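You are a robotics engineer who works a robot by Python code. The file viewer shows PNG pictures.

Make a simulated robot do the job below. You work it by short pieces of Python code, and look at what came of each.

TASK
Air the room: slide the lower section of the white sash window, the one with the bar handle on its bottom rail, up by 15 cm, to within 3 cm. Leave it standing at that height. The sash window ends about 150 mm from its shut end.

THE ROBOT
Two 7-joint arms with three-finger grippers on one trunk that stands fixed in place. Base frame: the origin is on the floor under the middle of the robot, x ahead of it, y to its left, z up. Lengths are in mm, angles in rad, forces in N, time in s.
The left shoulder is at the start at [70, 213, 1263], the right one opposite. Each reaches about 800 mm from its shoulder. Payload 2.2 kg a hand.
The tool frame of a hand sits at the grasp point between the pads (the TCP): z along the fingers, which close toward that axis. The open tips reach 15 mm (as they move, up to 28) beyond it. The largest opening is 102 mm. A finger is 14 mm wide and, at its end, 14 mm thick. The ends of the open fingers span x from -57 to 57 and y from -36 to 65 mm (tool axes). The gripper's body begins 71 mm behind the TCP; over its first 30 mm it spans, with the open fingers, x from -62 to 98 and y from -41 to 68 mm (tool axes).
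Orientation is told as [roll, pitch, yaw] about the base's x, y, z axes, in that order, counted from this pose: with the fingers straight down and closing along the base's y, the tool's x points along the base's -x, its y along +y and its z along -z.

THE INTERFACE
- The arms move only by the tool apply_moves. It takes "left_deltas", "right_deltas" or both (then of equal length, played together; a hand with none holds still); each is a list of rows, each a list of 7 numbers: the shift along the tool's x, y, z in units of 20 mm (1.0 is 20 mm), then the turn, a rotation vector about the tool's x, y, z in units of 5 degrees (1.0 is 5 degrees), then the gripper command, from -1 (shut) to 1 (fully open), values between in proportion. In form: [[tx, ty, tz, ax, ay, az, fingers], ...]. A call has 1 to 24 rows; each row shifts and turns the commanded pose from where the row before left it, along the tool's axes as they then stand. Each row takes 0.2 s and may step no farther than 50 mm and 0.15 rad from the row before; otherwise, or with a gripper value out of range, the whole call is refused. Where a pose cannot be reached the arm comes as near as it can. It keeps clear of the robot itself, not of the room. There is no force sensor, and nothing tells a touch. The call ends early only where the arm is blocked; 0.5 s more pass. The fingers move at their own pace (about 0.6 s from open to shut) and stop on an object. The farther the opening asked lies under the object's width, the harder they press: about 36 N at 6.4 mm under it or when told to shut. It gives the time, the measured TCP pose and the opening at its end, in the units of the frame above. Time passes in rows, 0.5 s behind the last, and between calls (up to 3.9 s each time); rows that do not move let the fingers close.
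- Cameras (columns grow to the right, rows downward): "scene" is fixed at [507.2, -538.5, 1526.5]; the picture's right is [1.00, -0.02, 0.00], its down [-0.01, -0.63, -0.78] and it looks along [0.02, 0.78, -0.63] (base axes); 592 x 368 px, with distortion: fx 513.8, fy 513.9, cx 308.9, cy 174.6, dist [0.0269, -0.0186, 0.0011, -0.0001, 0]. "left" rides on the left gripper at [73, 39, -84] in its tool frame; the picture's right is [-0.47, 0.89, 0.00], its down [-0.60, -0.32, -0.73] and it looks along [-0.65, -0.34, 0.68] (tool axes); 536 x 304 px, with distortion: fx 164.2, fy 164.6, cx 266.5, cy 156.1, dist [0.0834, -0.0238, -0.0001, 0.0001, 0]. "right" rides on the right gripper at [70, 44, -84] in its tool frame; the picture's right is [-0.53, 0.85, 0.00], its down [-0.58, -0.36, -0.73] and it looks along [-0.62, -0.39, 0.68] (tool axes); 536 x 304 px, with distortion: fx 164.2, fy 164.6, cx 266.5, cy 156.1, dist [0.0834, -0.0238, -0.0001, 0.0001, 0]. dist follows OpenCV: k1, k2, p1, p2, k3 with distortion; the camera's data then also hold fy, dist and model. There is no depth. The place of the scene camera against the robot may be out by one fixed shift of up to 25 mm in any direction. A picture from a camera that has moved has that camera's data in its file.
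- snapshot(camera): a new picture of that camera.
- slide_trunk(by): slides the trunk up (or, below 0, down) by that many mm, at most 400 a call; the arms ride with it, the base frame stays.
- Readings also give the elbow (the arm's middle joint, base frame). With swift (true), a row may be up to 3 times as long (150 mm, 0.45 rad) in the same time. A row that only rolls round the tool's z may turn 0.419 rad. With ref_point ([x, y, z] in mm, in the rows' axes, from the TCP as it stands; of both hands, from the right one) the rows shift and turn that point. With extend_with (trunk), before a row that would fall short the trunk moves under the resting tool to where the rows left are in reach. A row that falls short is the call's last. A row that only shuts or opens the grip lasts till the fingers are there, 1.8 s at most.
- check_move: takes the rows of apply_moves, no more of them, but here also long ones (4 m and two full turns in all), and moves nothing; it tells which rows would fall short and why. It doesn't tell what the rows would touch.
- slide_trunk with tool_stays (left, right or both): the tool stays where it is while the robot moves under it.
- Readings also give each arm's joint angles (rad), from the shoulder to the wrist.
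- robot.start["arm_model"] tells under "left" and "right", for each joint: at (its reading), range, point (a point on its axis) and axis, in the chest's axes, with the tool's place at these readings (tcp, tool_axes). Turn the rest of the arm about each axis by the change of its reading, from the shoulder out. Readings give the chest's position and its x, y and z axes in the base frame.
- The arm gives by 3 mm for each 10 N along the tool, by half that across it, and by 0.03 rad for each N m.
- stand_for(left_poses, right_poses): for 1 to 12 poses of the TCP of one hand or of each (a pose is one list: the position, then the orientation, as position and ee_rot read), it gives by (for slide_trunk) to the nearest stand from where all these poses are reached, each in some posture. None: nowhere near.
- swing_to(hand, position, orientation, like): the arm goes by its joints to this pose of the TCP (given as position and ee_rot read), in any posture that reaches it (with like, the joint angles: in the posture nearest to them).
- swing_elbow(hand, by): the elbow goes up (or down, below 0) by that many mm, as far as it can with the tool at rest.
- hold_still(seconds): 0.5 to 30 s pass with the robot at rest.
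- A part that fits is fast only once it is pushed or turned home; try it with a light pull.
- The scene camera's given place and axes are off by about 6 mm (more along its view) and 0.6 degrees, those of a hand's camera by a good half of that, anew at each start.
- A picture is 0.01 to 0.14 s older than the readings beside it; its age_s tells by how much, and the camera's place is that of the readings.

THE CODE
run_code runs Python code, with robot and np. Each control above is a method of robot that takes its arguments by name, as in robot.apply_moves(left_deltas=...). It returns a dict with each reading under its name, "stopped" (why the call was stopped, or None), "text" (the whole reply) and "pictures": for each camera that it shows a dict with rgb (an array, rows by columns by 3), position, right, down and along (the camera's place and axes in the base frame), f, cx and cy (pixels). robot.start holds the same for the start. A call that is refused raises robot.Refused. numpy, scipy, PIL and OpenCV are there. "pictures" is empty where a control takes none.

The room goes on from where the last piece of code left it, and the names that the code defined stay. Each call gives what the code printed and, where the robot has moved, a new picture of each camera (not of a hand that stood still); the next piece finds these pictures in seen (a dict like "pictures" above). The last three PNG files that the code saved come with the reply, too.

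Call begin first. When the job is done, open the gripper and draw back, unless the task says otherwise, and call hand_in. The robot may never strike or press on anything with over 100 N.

Request:
begin()

```text
The code runs in /workdir/runs/start0.
time_s: 0.0
left_position: [451.0, 154.5, 1190.5]
left_ee_rot: [0.0, -0.001, 0.002]
left_grip_width: 99.9
left_joint angles: [1.883, 0.7, -1.517, 1.777, 1.862, -1.768, 1.114]
left_elbow: [307.9, 388.0, 1342.2]
right_position: [407.5, -210.7, 1231.6]
right_ee_rot: [-0.001, 0.0, 0.001]
right_grip_width: 99.4
right_joint angles: [1.787, 0.864, -1.21, 1.902, -1.241, 2.011, -2.004]
right_elbow: [276.0, -424.2, 1319.4]
trunk travel left (down, up): [-800.0, 140.0]
chest position: [-0.1, 0.0, 1261.1]
chest axes: [[1.0, 0.0, 0.0], [0.0, 1.0, 0.0], [0.0, 0.0, 1.0]]
at 0 s; pictures: scene, right, left
```

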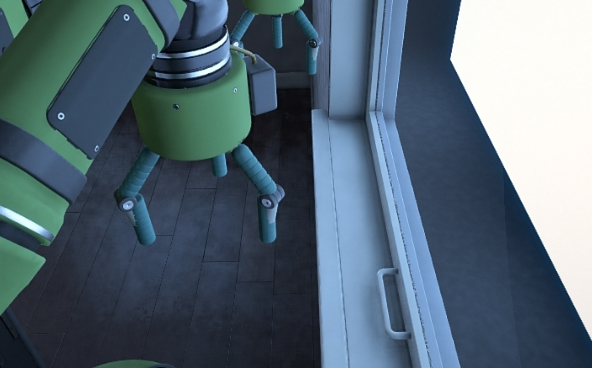

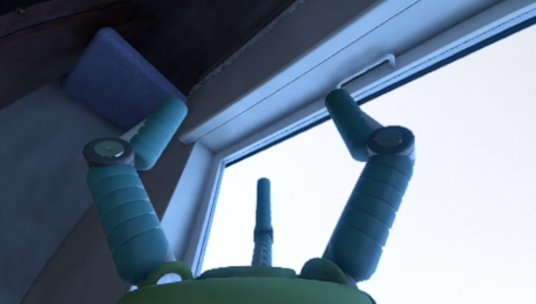

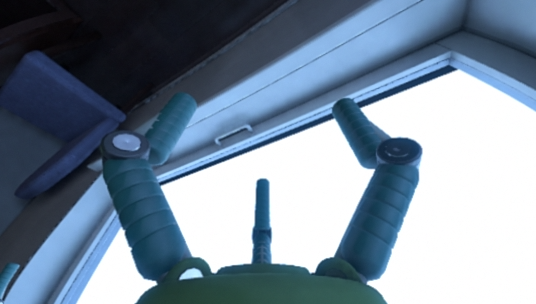

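```python
import cv2, json
from PIL import Image
s=robot.start
print(s.keys())
for k,v in s.items():
    if k not in('pictures',): print(k, v)
for c,p in s['pictures'].items():
    print(c,{k:v for k,v in p.items() if k!='rgb'})
    im=cv2.resize(p['rgb'],None,fx=3,fy=3,interpolation=cv2.INTER_CUBIC)
    Image.fromarray(im).save(f'{c}0.png')
```

```text
dict_keys(['stopped', 'text', 'time_s', 'left_position', 'left_ee_rot', 'left_grip_width', 'left_joint angles', 'left_elbow', 'right_position', 'right_ee_rot', 'right_grip_width', 'right_joint angles', 'right_elbow', 'trunk travel left (down, up)', 'chest position', 'chest axes', 'pictures', 'arm_model'])
stopped None
text time_s: 0.0
left_position: [451.0, 154.5, 1190.5]
left_ee_rot: [0.0, -0.001, 0.002]
left_grip_width: 99.9
left_joint angles: [1.883, 0.7, -1.517, 1.777, 1.862, -1.768, 1.114]
left_elbow: [307.9, 388.0, 1342.2]
right_position: [407.5, -210.7, 1231.6]
right_ee_rot: [-0.001, 0.0, 0.001]
right_grip_width: 99.4
right_joint angles: [1.787, 0.864, -1.21, 1.902, -1.241, 2.011, -2.004]
right_elbow: [276.0, -424.2, 1319.4]
trunk travel left (down, up): [-800.0, 140.0]
chest position: [-0.1, 0.0, 1261.1]
chest axes: [[1.0, 0.0, 0.0], [0.0, 1.0, 0.0], [0.0, 0.0, 1.0]]
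time_s 0.0
left_position [451.0, 154.5, 1190.5]
left_ee_rot [0.0, -0.001, 0.002]
left_grip_width 99.9
left_joint angles [1.883, 0.7, -1.517, 1.777, 1.862, -1.768, 1.114]
left_elbow [307.9, 388.0, 1342.2]
right_position [407.5, -210.7, 1231.6]
right_ee_rot [-0.001, 0.0, 0.001]
right_grip_width 99.4
right_joint angles [1.787, 0.864, -1.21, 1.902, -1.241, 2.011, -2.004]
right_elbow [276.0, -424.2, 1319.4]
trunk travel left (down, up) [-800.0, 140.0]
chest position [-0.1, 0.0, 1261.1]
chest axes [[1.0, 0.0, 0.0], [0.0, 1.0, 0.0], [0.0, 0.0, 1.0]]
arm_model {'left': {'at': [1.88356, 0.70058, -1.51617, 1.7764, 1.86227, -1.76837, 1.113], 'range': [[-1.15192, 2.96706], [-0.40143, 2.56563], [-2.56563, 2.56563], [0.03491, 2.51327], [-2.86234, 2.86234], [-2.00713, 2.00713], [-3.00197, 3.00197]], 'point': [[70.0, 146.2, 0.0], [70.0, 213.3, 0.0], [135.8, 271.6, 21.3], [306.5, 385.8, 78.1], [369.2, 321.1, 103.7], [451.4, 154.8, 141.0], [451.4, 154.7, 86.0]], 'axis': [[0.0, -1.0, 0.0], [-0.3077, 0.0, 0.9515], [-0.7273, -0.6447, -0.2352], [0.3408, -0.0418, -0.9392], [-0.4346, 0.8788, -0.1968], [-0.8964, -0.4432, 0.0004], [0.0001, 0.0006, 1.0]], 'slides': [False, False, False, False, False, False, False], 'tcp': [451.4, 154.6, -72.5], 'tool_axes': [[-1.0, -0.0015, 0.0001], [-0.0015, 1.0, -0.0006], [-0.0001, -0.0006, -1.0]]}, 'right': {'at': [1.78739, 0.86464, -1.20986, 1.90206, -1.24006, 2.00992, -2.00311], 'range': [[-1.15192, 2.96706], [-0.40143, 2.56563], [-2.56563, 2.56563], [0.03491, 2.51327], [-2.86234, 2.86234], [-2.00713, 2.00713], [-3.00197, 3.00197]], 'point': [[70.0, -146.2, 0.0], [70.0, -213.3, 0.0], [127.4, -282.1, 12.6], [278.9, -425.3, 56.4], [335.8, -367.1, 102.7], [407.6, -211.6, 183.3], [407.6, -211.6, 128.3]], 'axis': [[0.0, -1.0, 0.0], [0.2149, 0.0, -0.9766], [0.6338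, -0.7608, 0.1395], [-0.4635, -0.2292, 0.8559], [0.3795, 0.8216, 0.4255], [-0.9078, 0.4193, 0.0], [0.0001, 0.0003, -1.0]], 'slides': [False, False, False, False, False, False, False], 'tcp': [407.6, -211.5, -30.2], 'tool_axes': [[-1.0, 0.0003, -0.0001], [0.0003, 1.0, 0.0003], [0.0001, 0.0003, -1.0]]}}
scene {'position': array([ 507.2, -538.5, 1526.5]), 'right': array([ 0.9998, -0.0197,  0.    ]), 'down': array([-0.0123, -0.6279, -0.7782]), 'along': array([ 0.0153,  0.7781, -0.628 ]), 'f': 513.8, 'cx': 308.9, 'cy': 174.6, 'fy': 513.9, 'dist': array([ 0.0269, -0.0186,  0.0011, -0.0001,  0.    ]), 'model': 'radial', 'age_s': 0.079}
right {'position': array([ 339.4, -167.2, 1317. ]), 'right': array([ 5.333e-01,  8.459e-01, -5.000e-04]), 'down': array([ 0.5769, -0.3634,  0.7315]), 'along': array([ 0.6186, -0.3905, -0.6817]), 'f': 164.2, 'cx': 266.5, 'cy': 156.1, 'fy': 164.6, 'dist': array([ 0.0834, -0.0238, -0.0001,  0.0001,  0.    ]), 'model': 'radial', 'age_s': 0.035}
left {'position': array([ 378.3,  192.9, 1275. ]), 'right': array([ 0.4637,  0.8859, -0.0015]), 'down': array([ 0.6053, -0.3156,  0.7307]), 'along': array([ 0.6469, -0.3397, -0.6826]), 'f': 164.2, 'cx': 266.5, 'cy': 156.1, 'fy': 164.6, 'dist': array([ 0.0834, -0.0238, -0.0001,  0.0001,  0.    ]), 'model': 'radial', 'age_s': 0.034}
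at 0 s; pictures: scene0.png, right0.png, left0.png
```

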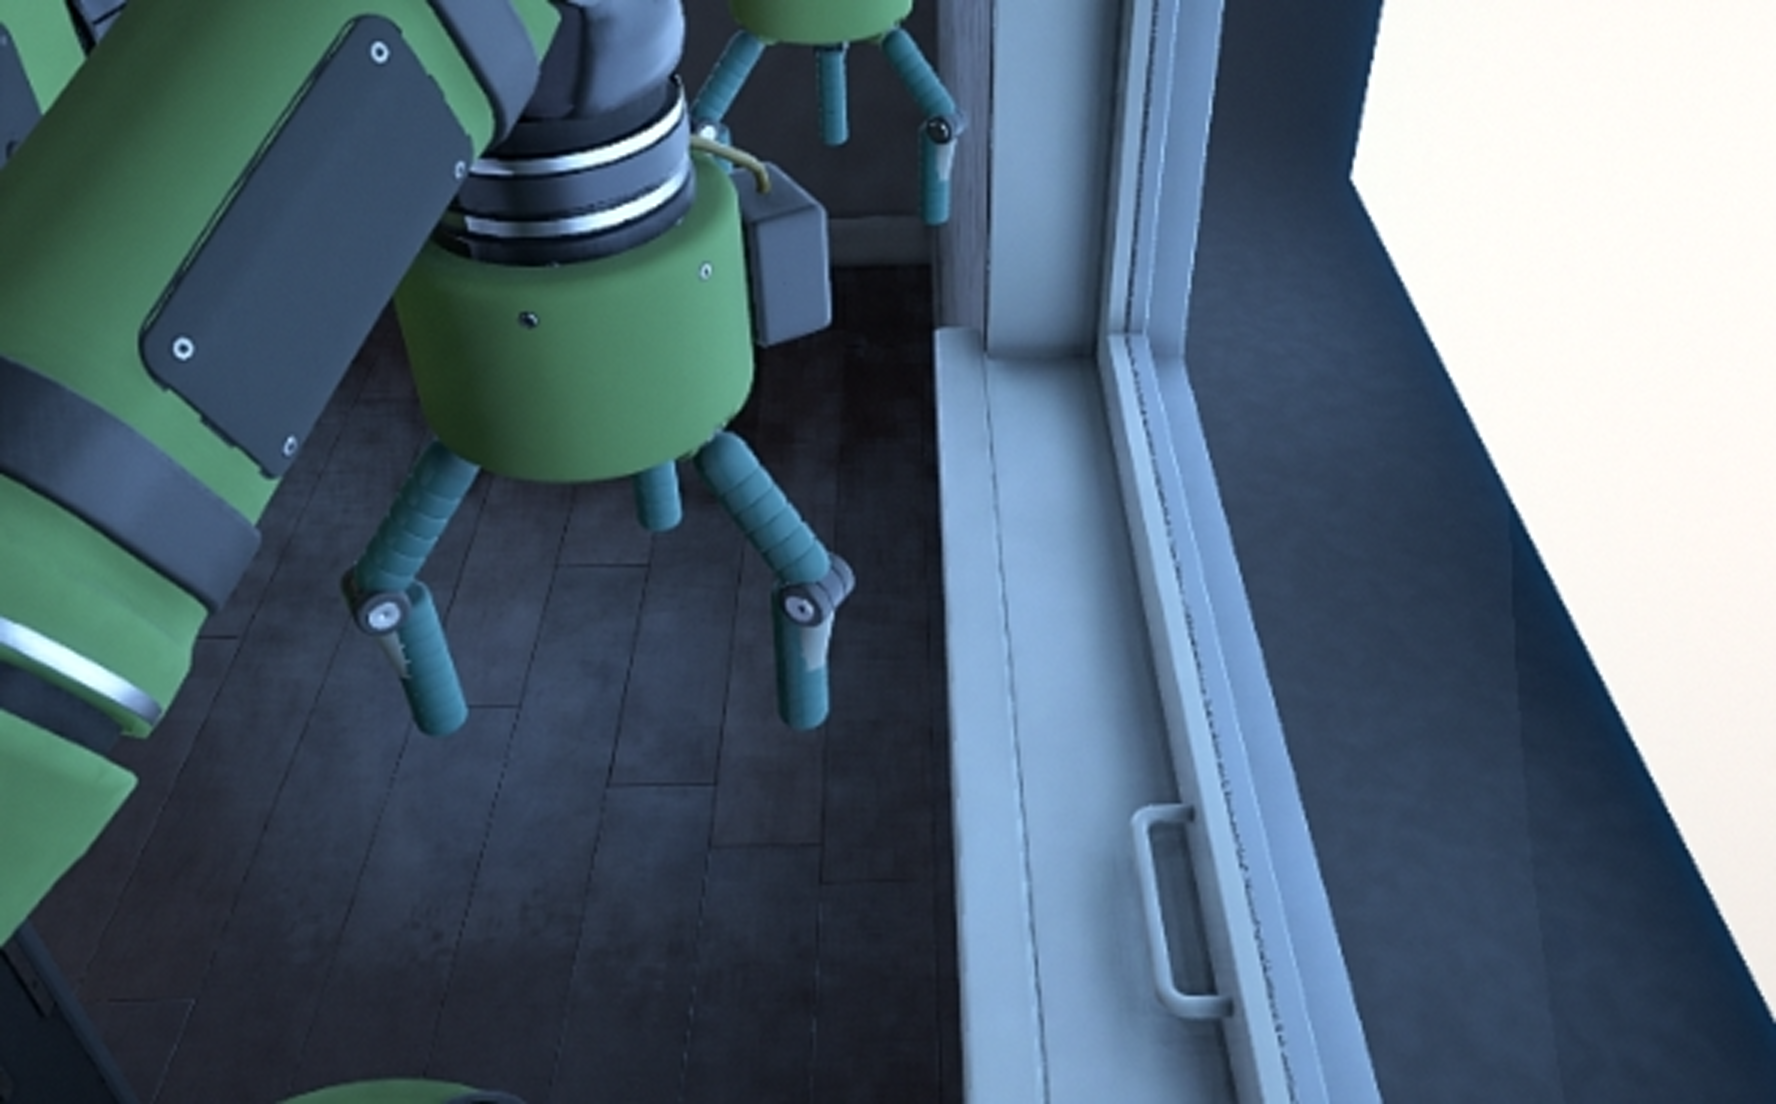

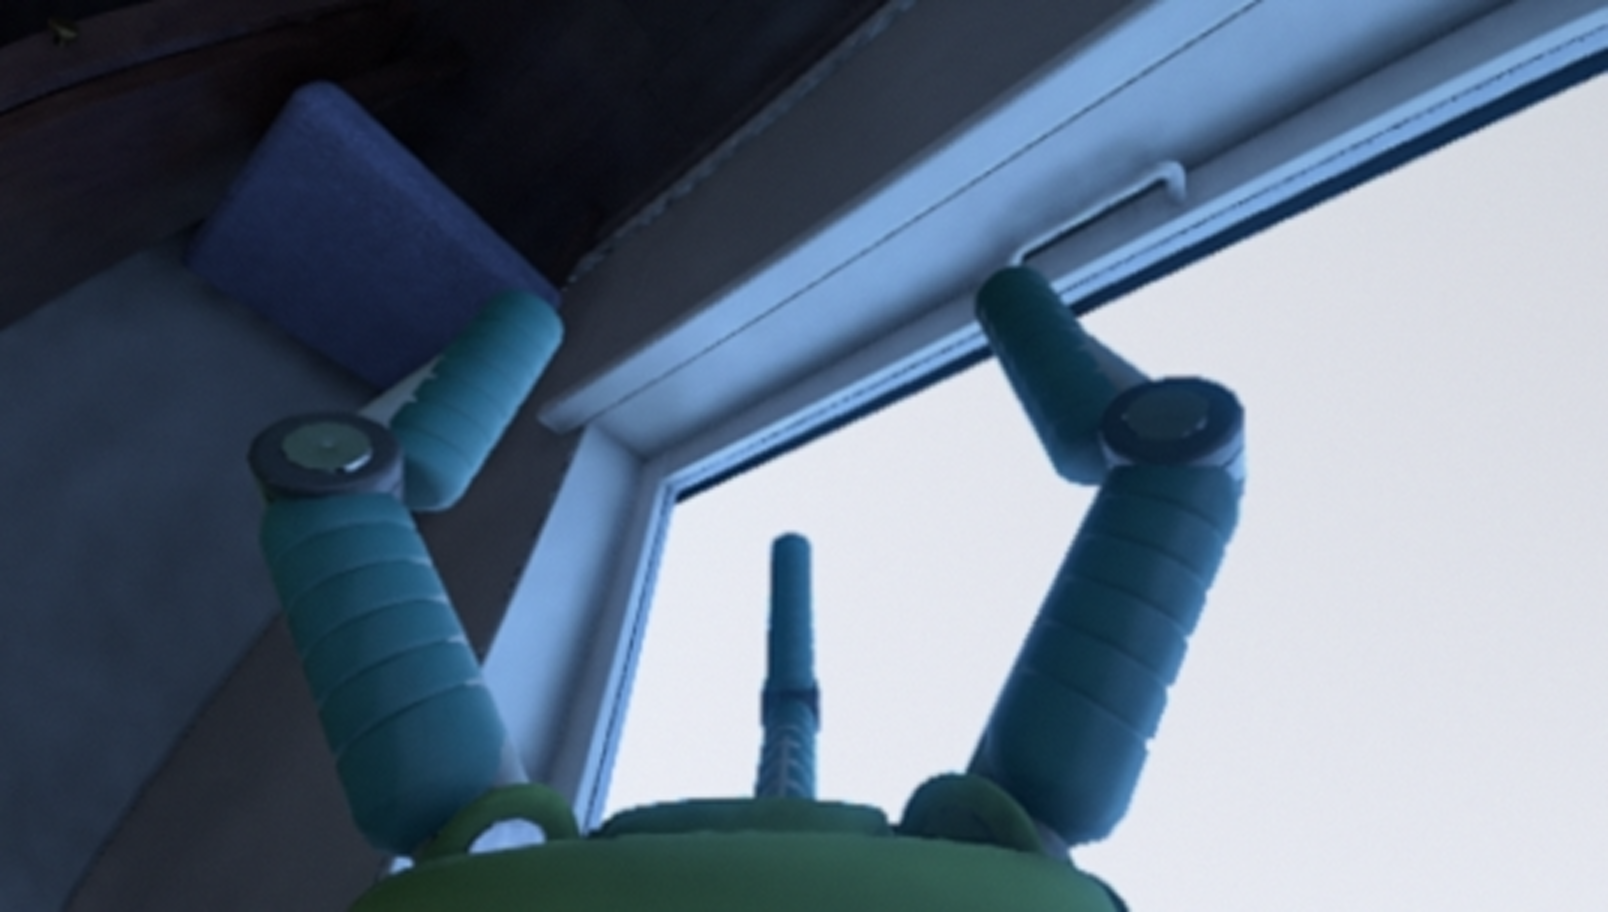

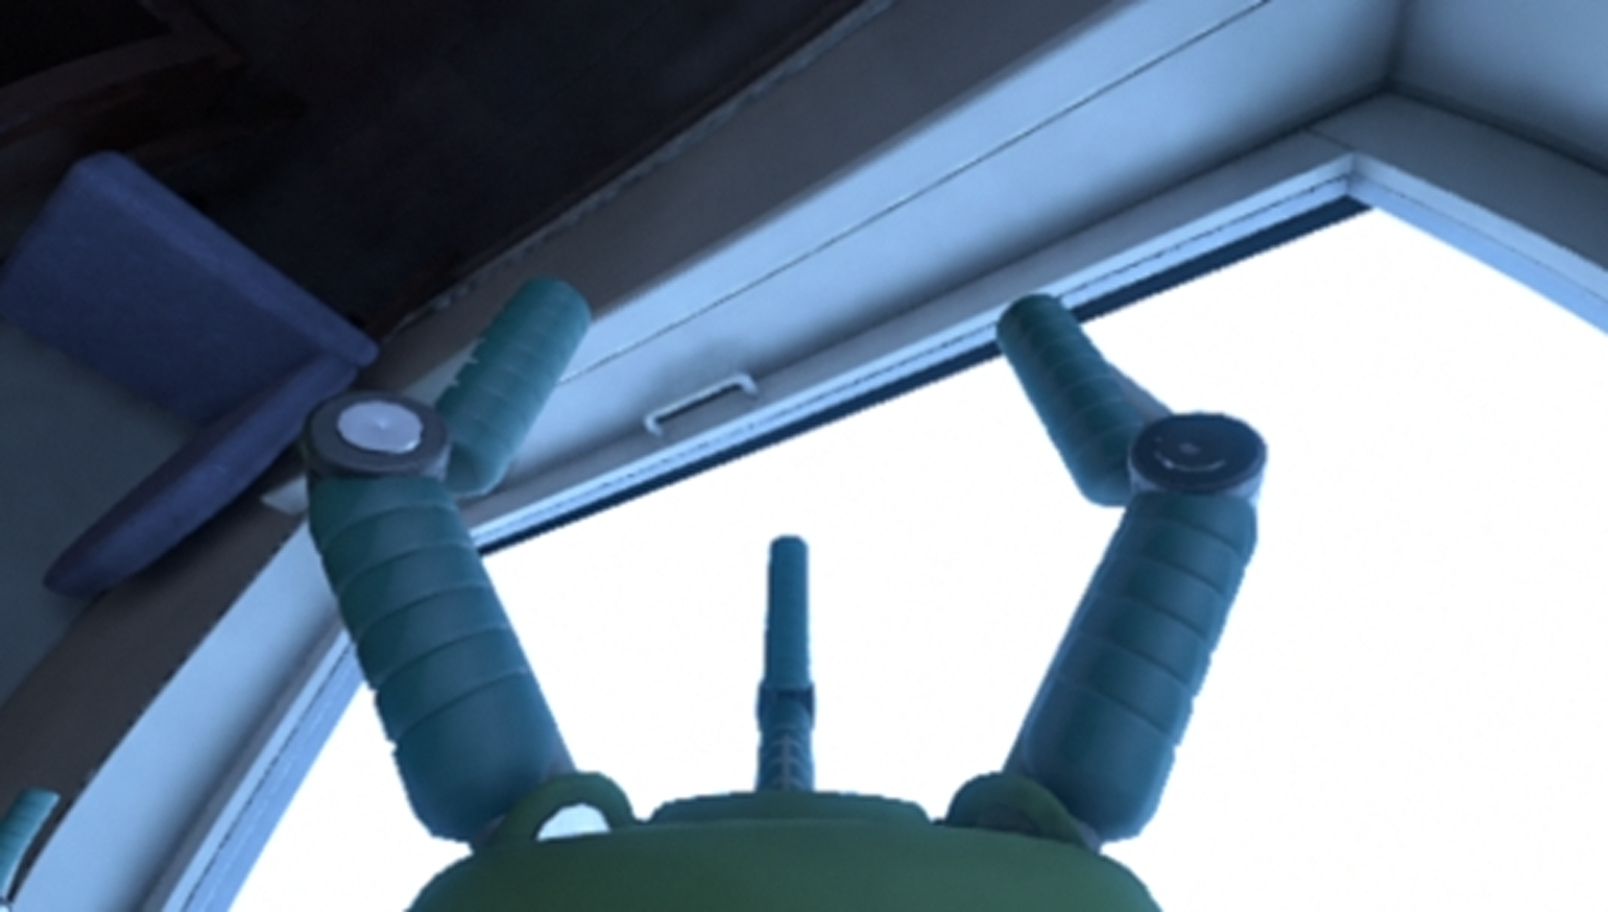

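```python
from scipy.spatial.transform import Rotation as Rot
def KD(p): return np.array([[p['f'],0,p['cx']],[0,p['fy'],p['cy']],[0,0,1.]]),np.array(p['dist'],float)
def ray(p,u,v):
    K,D=KD(p)
    x,y=cv2.undistortPointsIter(np.array([[[u,v]]],float),K,D,None,None,(3,100,1e-9))[0,0]
    d=x*np.array(p['right'])+y*np.array(p['down'])+np.array(p['along'])
    return np.array(p['position'],float),d/np.linalg.norm(d)
def proj(p,X):
    X=np.atleast_2d(np.array(X,float))-p['position']
    c=np.stack([X@p['right'],X@p['down'],X@p['along']],1)
    K,D=KD(p)
    return cv2.projectPoints(c,np.zeros(3),np.zeros(3),K,D)[0][:,0]
def tri(obs):
    A=np.zeros((3,3));b=np.zeros(3);rs=[]
    for p,u,v in obs:
        o,d=ray(p,u,v);M=np.eye(3)-np.outer(d,d);A+=M;b+=M@o;rs.append((o,M))
    X=np.linalg.solve(A,b)
    return X.round(1),[round(float(np.linalg.norm(M@(X-o))),1) for o,M in rs]
def onplane(p,u,v,ax,val):
    o,d=ray(p,u,v);return (o+d*(val-o[ax])/d[ax]).round(1)
P0=s['pictures'];S,R_,L_=P0['scene'],P0['right'],P0['left']
f3=lambda p,u,v:(p,(u-1)/3,(v-1)/3)
print('L post base',tri([f3(S,1192,812),f3(R_,1178,197),f3(L_,752,390)]))
print('L corner',tri([f3(S,1141,817),f3(R_,1170,170),f3(L_,743,379)]))
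print('R corner',tri([f3(S,1172,1003),f3(R_,1018,258),f3(L_,650,421)]))
print('R base',tri([f3(S,1228,1007),f3(L_,660,435)]))
print('frame corner L bottom',tri([f3(S,1098,358),f3(L_,1390,88)]))
print('sash inner corner',tri([f3(S,1110,337),f3(L_,1355,155)]))
print('sill R corner',tri([f3(R_,540,413),f3(L_,264,497)]))
for c,(x0,y0,x1,y1) in dict(scene=(350,250,450,360),right=(320,35,420,115),left=(190,105,280,165)).items():
    im=cv2.resize(P0[c]['rgb'][y0:y1,x0:x1],None,fx=10,fy=10,interpolation=cv2.INTER_CUBIC)
    Image.fromarray(im).save(f'{c}z.png')
```

```text
L post base (array([644.2,   7.4, 872.2]), [19.4, 8.9, 11.6])
L corner (array([620.8,   5.9, 872.1]), [14.9, 10.8, 5.1])
R corner (array([ 620.9, -110.4,  875.8]), [13.7, 8.5, 6.0])
R base (array([ 647.9, -114.6,  879.7]), [12.3, 12.3])
frame corner L bottom (array([658.9, 523.2, 831.7]), [12.6, 12.6])
sash inner corner (array([661.1, 473.5, 884. ]), [10.6, 10.6])
sill R corner (array([ 513.5, -657.2,  843. ]), [1.3, 1.3])
at 0 s; pictures: scenez.png, rightz.png, leftz.png
```

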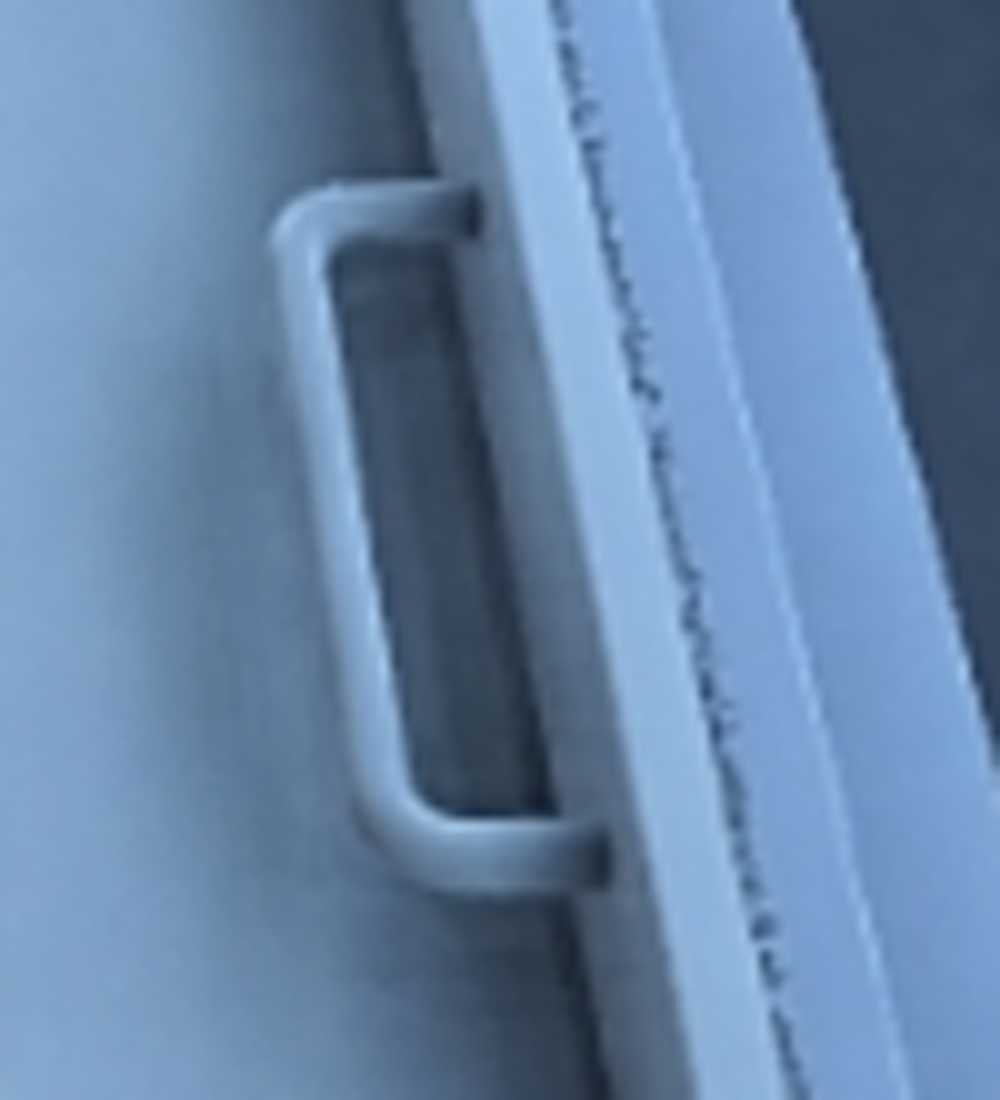

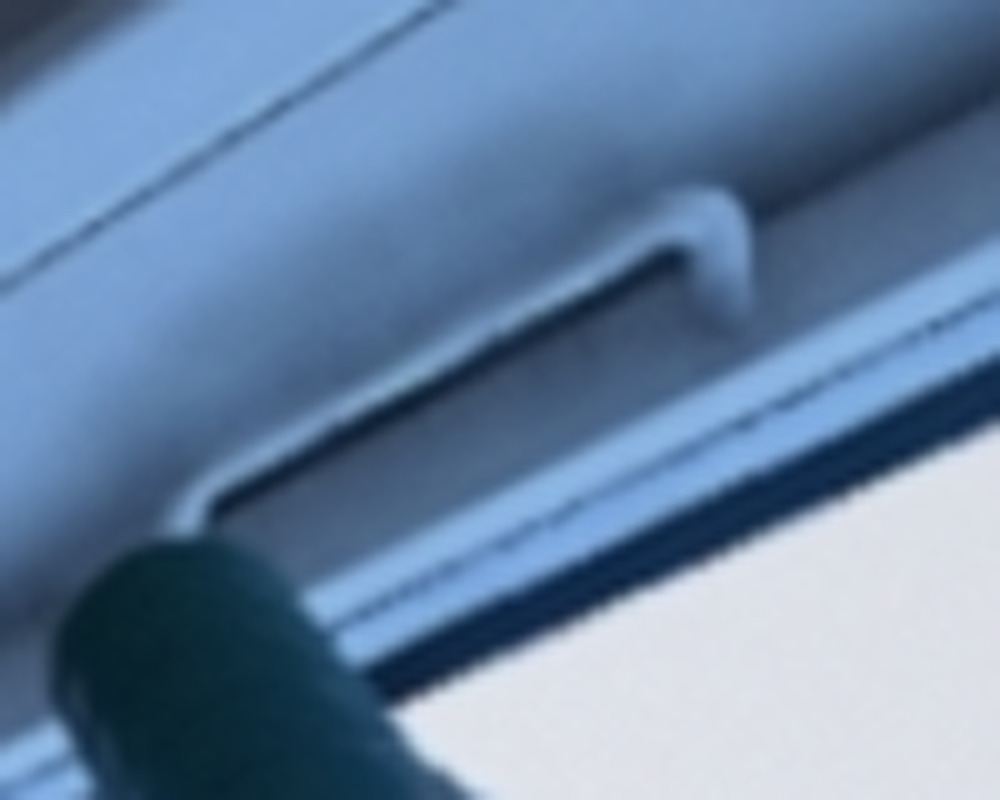

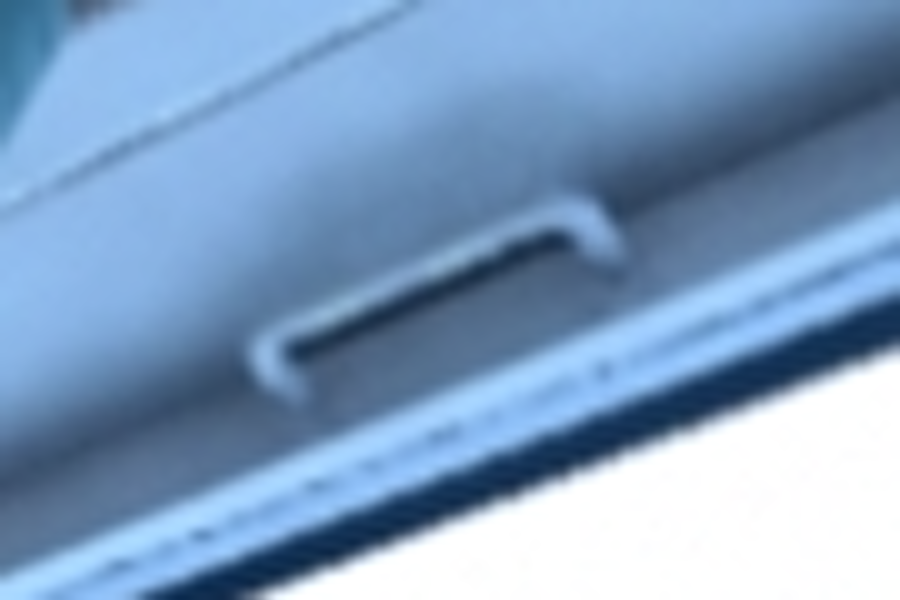

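```python
R0=np.diag([-1.,1,-1])
def e2R(e): return Rot.from_euler('xyz',e).as_matrix()@R0
def R2e(R): return Rot.from_matrix(R@R0.T).as_euler('xyz')
last=dict(s)
def pose(h): return np.array(last[h+'_position'],float),e2R(last[h+'_ee_rot'])
def mkrows(p0,Ra,p1,Rb,g,step=25,astep=0.1,n=None):
    rv=Rot.from_matrix(Ra.T@Rb).as_rotvec()
    if n is None: n=max(1,int(np.ceil(max(np.linalg.norm(p1-p0)/step,np.linalg.norm(rv)/astep))))
    rows=[];R=Ra.copy()
    for i in range(n):
        d=R.T@((p1-p0)/n)
        rows.append([*(d/20),*(np.degrees(rv/n)/5),g]);R=R@Rot.from_rotvec(rv/n).as_matrix()
    return [[float(x) for x in r] for r in rows]
def upd(r):
    for k,v in r.items():
        if k!='pictures': last[k]=v
    return r
def show(h):
    print(h,last[h+'_position'],last[h+'_ee_rot'],'w',last[h+'_grip_width'],'q',last[h+'_joint angles'],'elb',last[h+'_elbow'],'chest',last['chest position'],'stopped',last['stopped'])
def move(h,p1,Rb,g,**kw):
    p0,Ra=pose(h);rows=mkrows(p0,Ra,np.array(p1,float),Rb if Rb is not None else Ra,g,**kw)
    for i in range(0,len(rows),24):
        r=upd(robot.apply_moves(**{h+'_deltas':rows[i:i+24]}))
        if r['stopped']: print(r['text']);break
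    show(h);return r
def Rt(t,thumb_up=True):
    t=np.radians(t);z=np.array([np.cos(t),0,-np.sin(t)]);y=np.array([np.sin(t),0,np.cos(t)])*(1 if thumb_up else -1)
    return np.stack([np.cross(y,z),y,z],1)
H=np.array([620,-52,875.])
for t in (25,30,40):
    R=Rt(t);e=R2e(R)
    ps=[[*(H-150*R[:,2]),*e],[*H,*e],[*(H+[0,0,160]),*e],[*(H+[0,0,160]-100*R[:,2]),*e]]
    ps=[[float(x) for x in p] for p in ps]
    print(t,e,robot.stand_for(right_poses=ps)['text'])
R=Rt(30);p0,Ra=pose('right')
rows=mkrows(p0,Ra,H-150*R[:,2],R,1,astep=0.12)
print(len(rows))
print(robot.check_move(right_deltas=rows+[[0,0,7.5,0,0,0,1],[*(R.T@[0,0,8.]),0,0,0,1]])['text'])
```

```text
25 [ 1.13446401  0.         -1.57079633] by: -100.0
30 [ 1.04719755  0.         -1.57079633] by: -100.0
40 [ 0.87266463  0.         -1.57079633] by: -100.0
16
every row is in reach
at 0 s; pictures: scene
```

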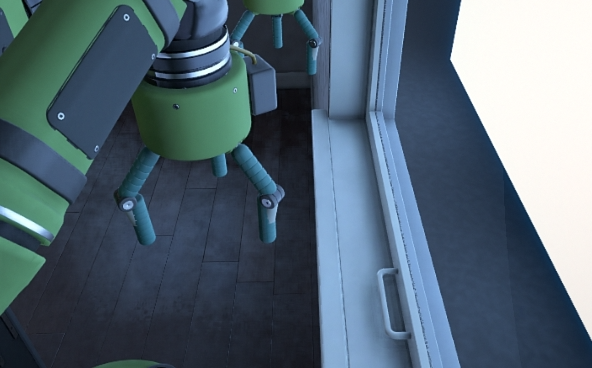

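```python
r=upd(robot.slide_trunk(by=-120));show('right');show('left')
p,_=pose('left')
move('left',p+[-20,100,0],None,1)
R=Rt(30);p0,Ra=pose('right')
tgt=H-170*R[:,2]+[0,0,10]
rows=mkrows(p0,Ra,tgt,R,1)
c=robot.check_move(right_deltas=rows+[[0,0,8.5,0,0,0,1],[*(R.T@[0,0,8.]),0,0,0,1]])['text'];print(c)
if 'every row' in c:
    move('right',tgt,R,1)
```

```text
right [407.6, -210.4, 1112.4] [-0.001, 0.0, 0.001] w 99.4 q [1.782, 0.864, -1.204, 1.902, -1.243, 2.012, -2.002] elb [278.4, -425.2, 1197.6] chest [0.2, -0.6, 1142.4] stopped None
left [451.7, 155.4, 1071.1] [-0.002, -0.001, 0.002] w 99.9 q [1.88, 0.702, -1.511, 1.778, 1.861, -1.77, 1.115] elb [306.0, 387.9, 1221.2] chest [0.2, -0.6, 1142.4] stopped None
left [430.2, 252.7, 1069.5] [-0.002, -0.001, 0.0] w 99.9 q [1.869, 0.995, -1.478, 1.883, 1.838, -1.841, 0.932] elb [249.3, 449.6, 1200.6] chest [0.6, -0.8, 1142.4] stopped None
every row is in reach
right [473.2, -52.4, 970.0] [1.048, -0.001, -1.572] w 99.4 q [1.442, 0.464, -1.724, 2.339, -2.81, 1.812, 0.227] elb [348.0, -324.8, 1103.1] chest [0.5, -0.9, 1141.9] stopped None
at 8 s; pictures: scene, right, left
```

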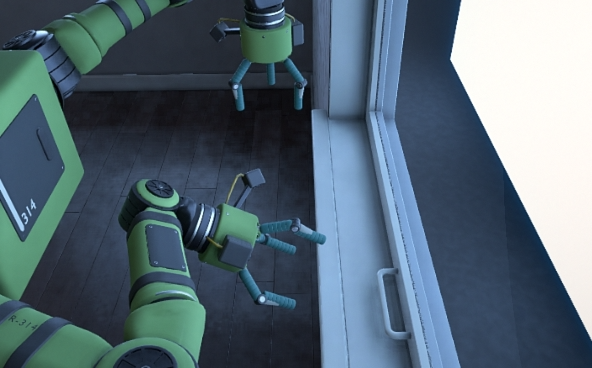

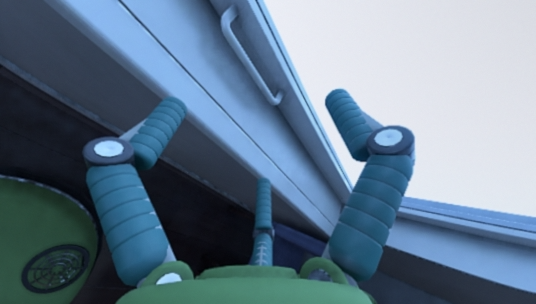

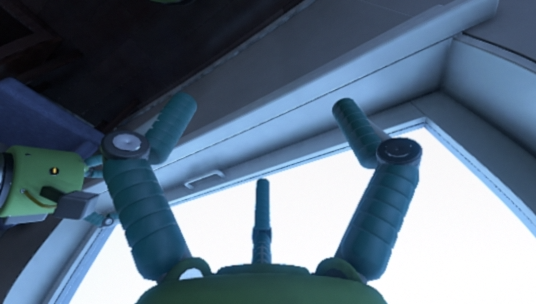

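```python
V1=dict(seen)
def crop(p,box,k,name,gam=1.0):
    x0,y0,x1,y1=box
    im=cv2.resize(p['rgb'][y0:y1,x0:x1],None,fx=k,fy=k,interpolation=cv2.INTER_CUBIC)
    im=(255*(im/255.)**gam).astype(np.uint8)
    Image.fromarray(im).save(name)
crop(V1['right'],(180,0,330,130),8,'a.png')
r=move('right',H-105*R[:,2]+[0,-40,10],R,-0.2)
r=upd(robot.hold_still(seconds=0.5))
V2=robot.snapshot(camera='right')['pictures']
crop(V2['right'],(0,0,536,304),3,'b.png')
```

```text
right [529.4, -91.1, 937.9] [1.048, -0.002, -1.57] w 39.3 q [1.492, 0.6, -1.873, 2.19, -2.88, 1.504, 0.237] elb [333.2, -359.3, 1116.6] chest [0.3, -0.3, 1146.8] stopped None
at 10 s; pictures: scene, right, a.png, b.png
```

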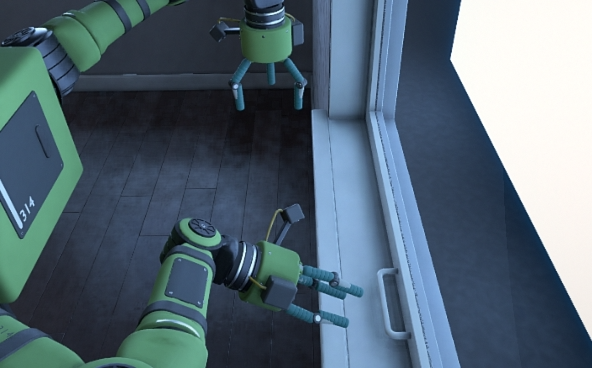

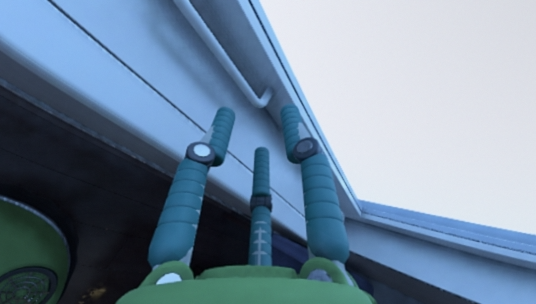

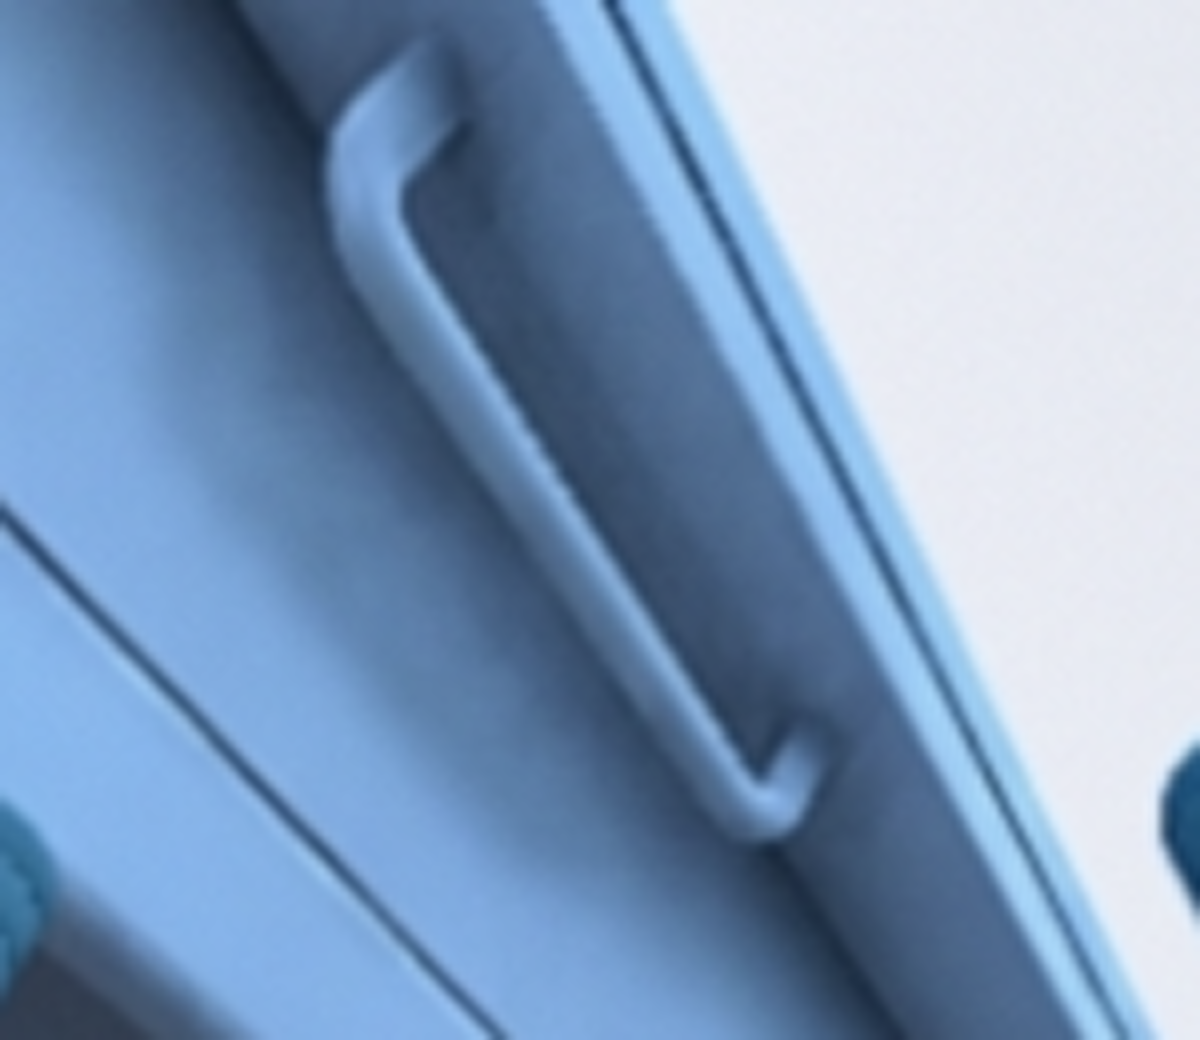

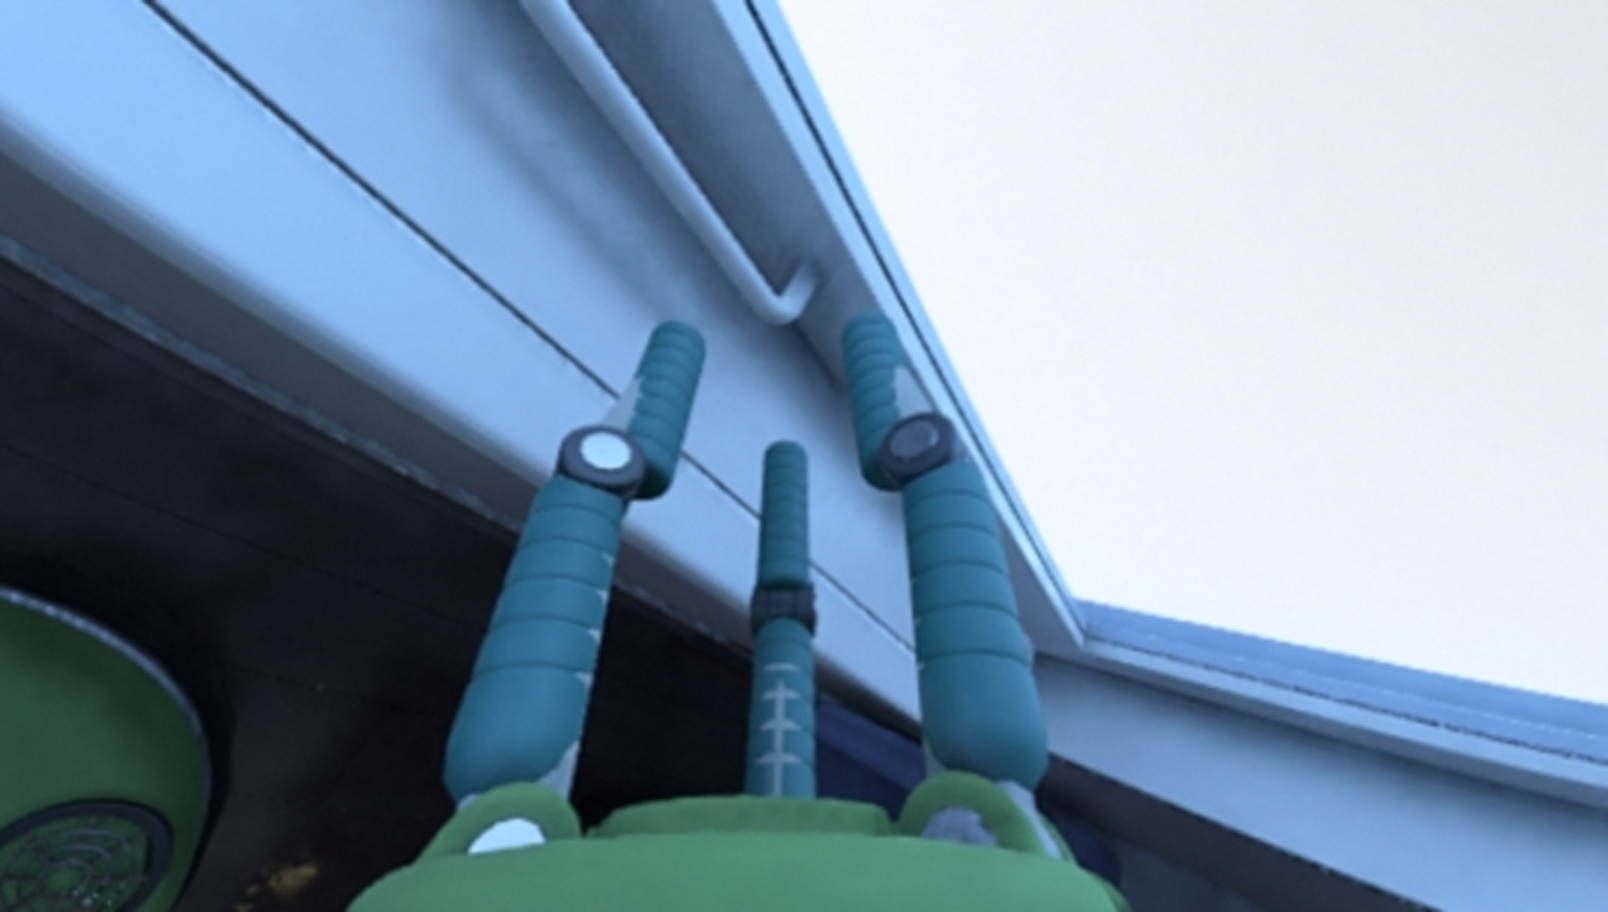

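```python
r=move('right',[560,-40,1010],R,-0.2)
robot.hold_still(seconds=0.5)
V3=robot.snapshot(camera='right')['pictures']
r=move('right',[490,-30,905],R,-0.2)
robot.hold_still(seconds=0.5)
V4=robot.snapshot(camera='right')['pictures']
crop(V3['right'],(0,0,536,304),3,'a.png')
crop(V4['right'],(0,0,536,304),3,'b.png')
```

```text
right [560.2, -39.5, 1007.4] [1.038, 0.008, -1.572] w 39.3 q [1.653, 0.435, -1.768, 2.04, -2.618, 1.503, 0.173] elb [354.9, -314.5, 1164.6] chest [0.1, -1.3, 1148.4] stopped None
right [489.7, -31.7, 906.6] [1.051, -0.003, -1.572] w 39.3 q [1.503, 0.321, -2.019, 2.15, -2.866, 1.667, 0.466] elb [361.0, -285.8, 1114.1] chest [-0.2, 1.0, 1149.2] stopped None
at 14 s; pictures: scene, right, a.png, b.png
```

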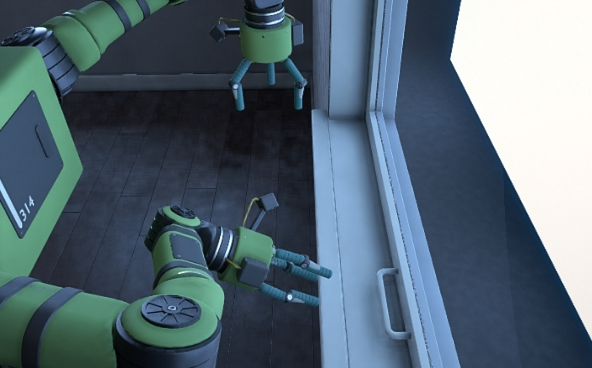

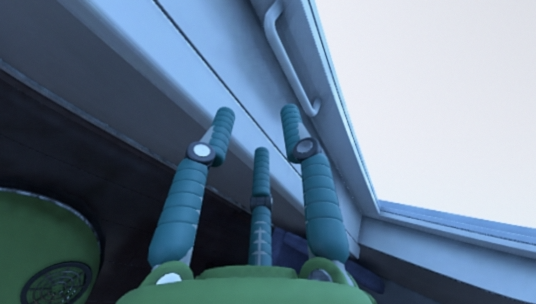

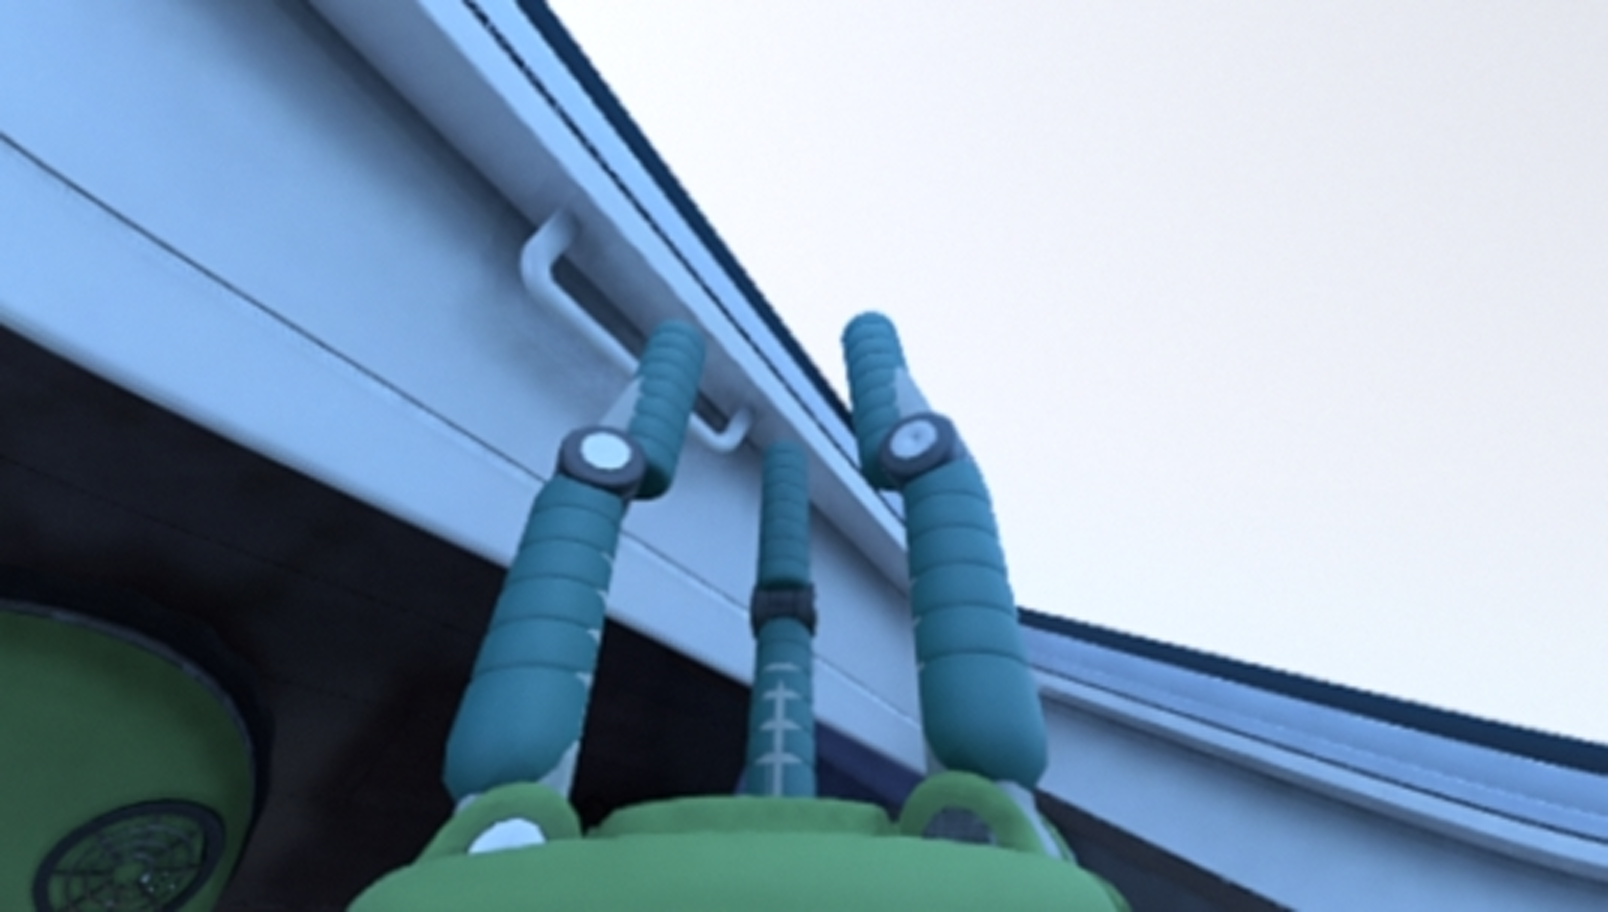

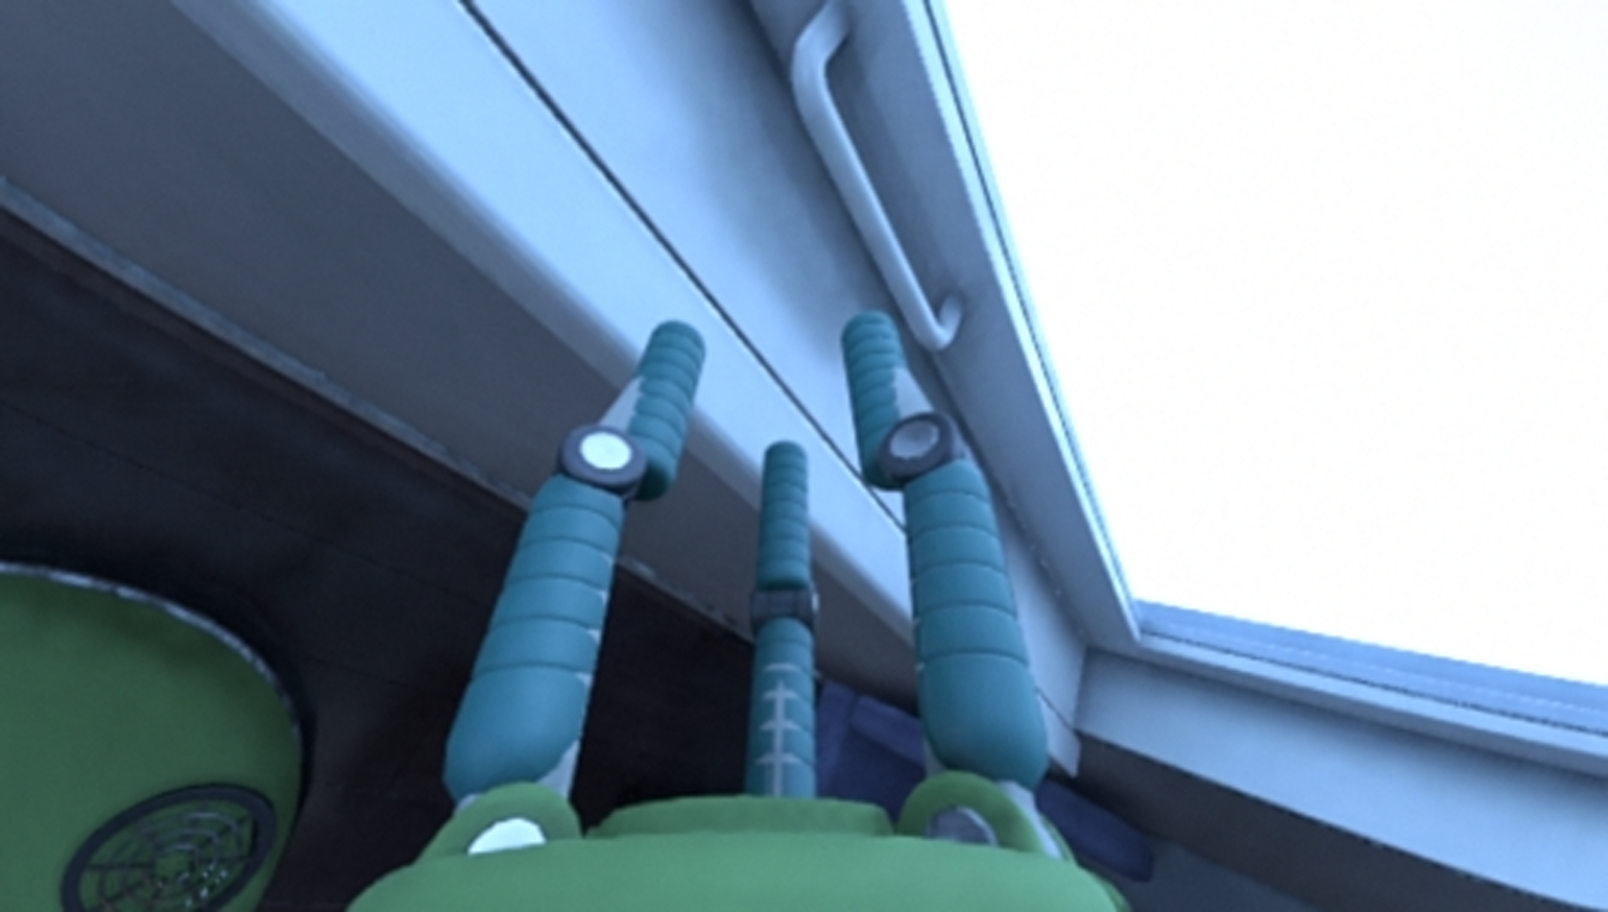

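```python
from scipy.optimize import least_squares
a,b,c,d=V1['right'],V2['right'],V3['right'],V4['right']
f8=lambda u,v:(a,180+(u-3.5)/8,(v-3.5)/8)
print('R corner',tri([f8(760,812),f3(b,781,310),f3(c,722,440),f3(d,938,336)]))
print('L corner',tri([f8(365,190),f3(c,536,265),f3(d,810,72)]))
print('R base',tri([f8(812,745),f3(b,808,272),f3(c,745,415),f3(d,953,302)]))
print('L base',tri([f8(440,80),f3(c,566,220),f3(d,838,15)]))
def fitline(name,obs,x0,free=False):
    def res(v):
        P=np.array([v[0],-50,v[1]]);D=np.array([v[2] if free else 0,1,0]);D=D/np.linalg.norm(D);out=[]
        for p,u,w in obs:
            o,dd=ray(p,u,w);n=np.cross(dd,D);n/=np.linalg.norm(n);out.append(n@(P-o))
        return out
    r=least_squares(res,list(x0)+([0] if free else []));print(name,r.x.round(3),np.round(r.fun,1));return r.x
bar=[f8(420,330),f8(700,735),f3(b,560,28),f3(b,745,268),f3(c,570,311),f3(c,625,360),f3(d,828,130),f3(d,915,305)]
fitline('bar',bar,(620,875));fitline('bar',bar,(620,875),True)
seam=[f8(0,508),f8(500,1035),f3(b,150,0),f3(b,600,383),f3(c,0,133),f3(c,530,473),f3(d,463,0),f3(d,800,408)]
fitline('sill seam',seam,(560,840));fitline('sill seam',seam,(560,840),True)
top=[f8(540,0),f8(1082,1038),f3(b,712,0),f3(b,872,300),f3(c,385,0),f3(c,800,440),f3(d,903,0),f3(d,1030,400)]
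fitline('rail top edge',top,(650,890),True)
bot=[f8(238,0),f8(900,1038),f3(c,305,0),f3(c,520,208),f3(d,752,0),f3(b,830,370)]
fitline('rail bottom edge',bot,(650,840))
gl=[f8(607,0),f8(1125,1038),f3(b,750,0),f3(c,467,0),f3(c,820,440),f3(d,925,0)]
fitline('glass line',gl,(670,890))
```

```text
R corner (array([ 610.5, -104.2,  871.6]), [0.7, 1.3, 1.2, 1.1])
L corner (array([610.1,   9.9, 870.9]), [0.8, 0.7, 1.2])
R base (array([ 632.1, -105.3,  873.3]), [0.5, 0.4, 1.2, 1.7])
L base (array([632.9,  13.4, 873.5]), [0.5, 0.5, 0.4])
bar [605.884 871.127] [ 1.9 -1.2  1.9 -1.1 -0.  -0.7  0.1 -0.9]
bar [ 6.0743e+02  8.6994e+02 -4.2000e-02] [ 0.9  0.   0.9  0.3 -0.6 -0.2 -1.  -0.3]
sill seam [545.731 839.944] [ 0.3 -1.2  0.8 -0.2  0.4 -0.7  1.  -0.6]
sill seam [ 5.46572e+02  8.38987e+02 -1.00000e-02] [ 0.1 -0.5  0.4  0.5 -0.5  0.   0.2 -0.3]
rail top edge [ 6.32110e+02  8.94809e+02 -2.10000e-02] [-1.5 -1.2 -1.8  0.2  1.9 -0.5 -1.2  4.1]
rail bottom edge [635.183 845.562] [ 0.9 -0.2  1.2 -1.1  0.  -0.8]
glass line [646.058 896.84 ] [ 1.1 -2.3 -0.6 -1.3  1.9  1.2]
at 14 s; pictures: none, as the robot has not moved
```

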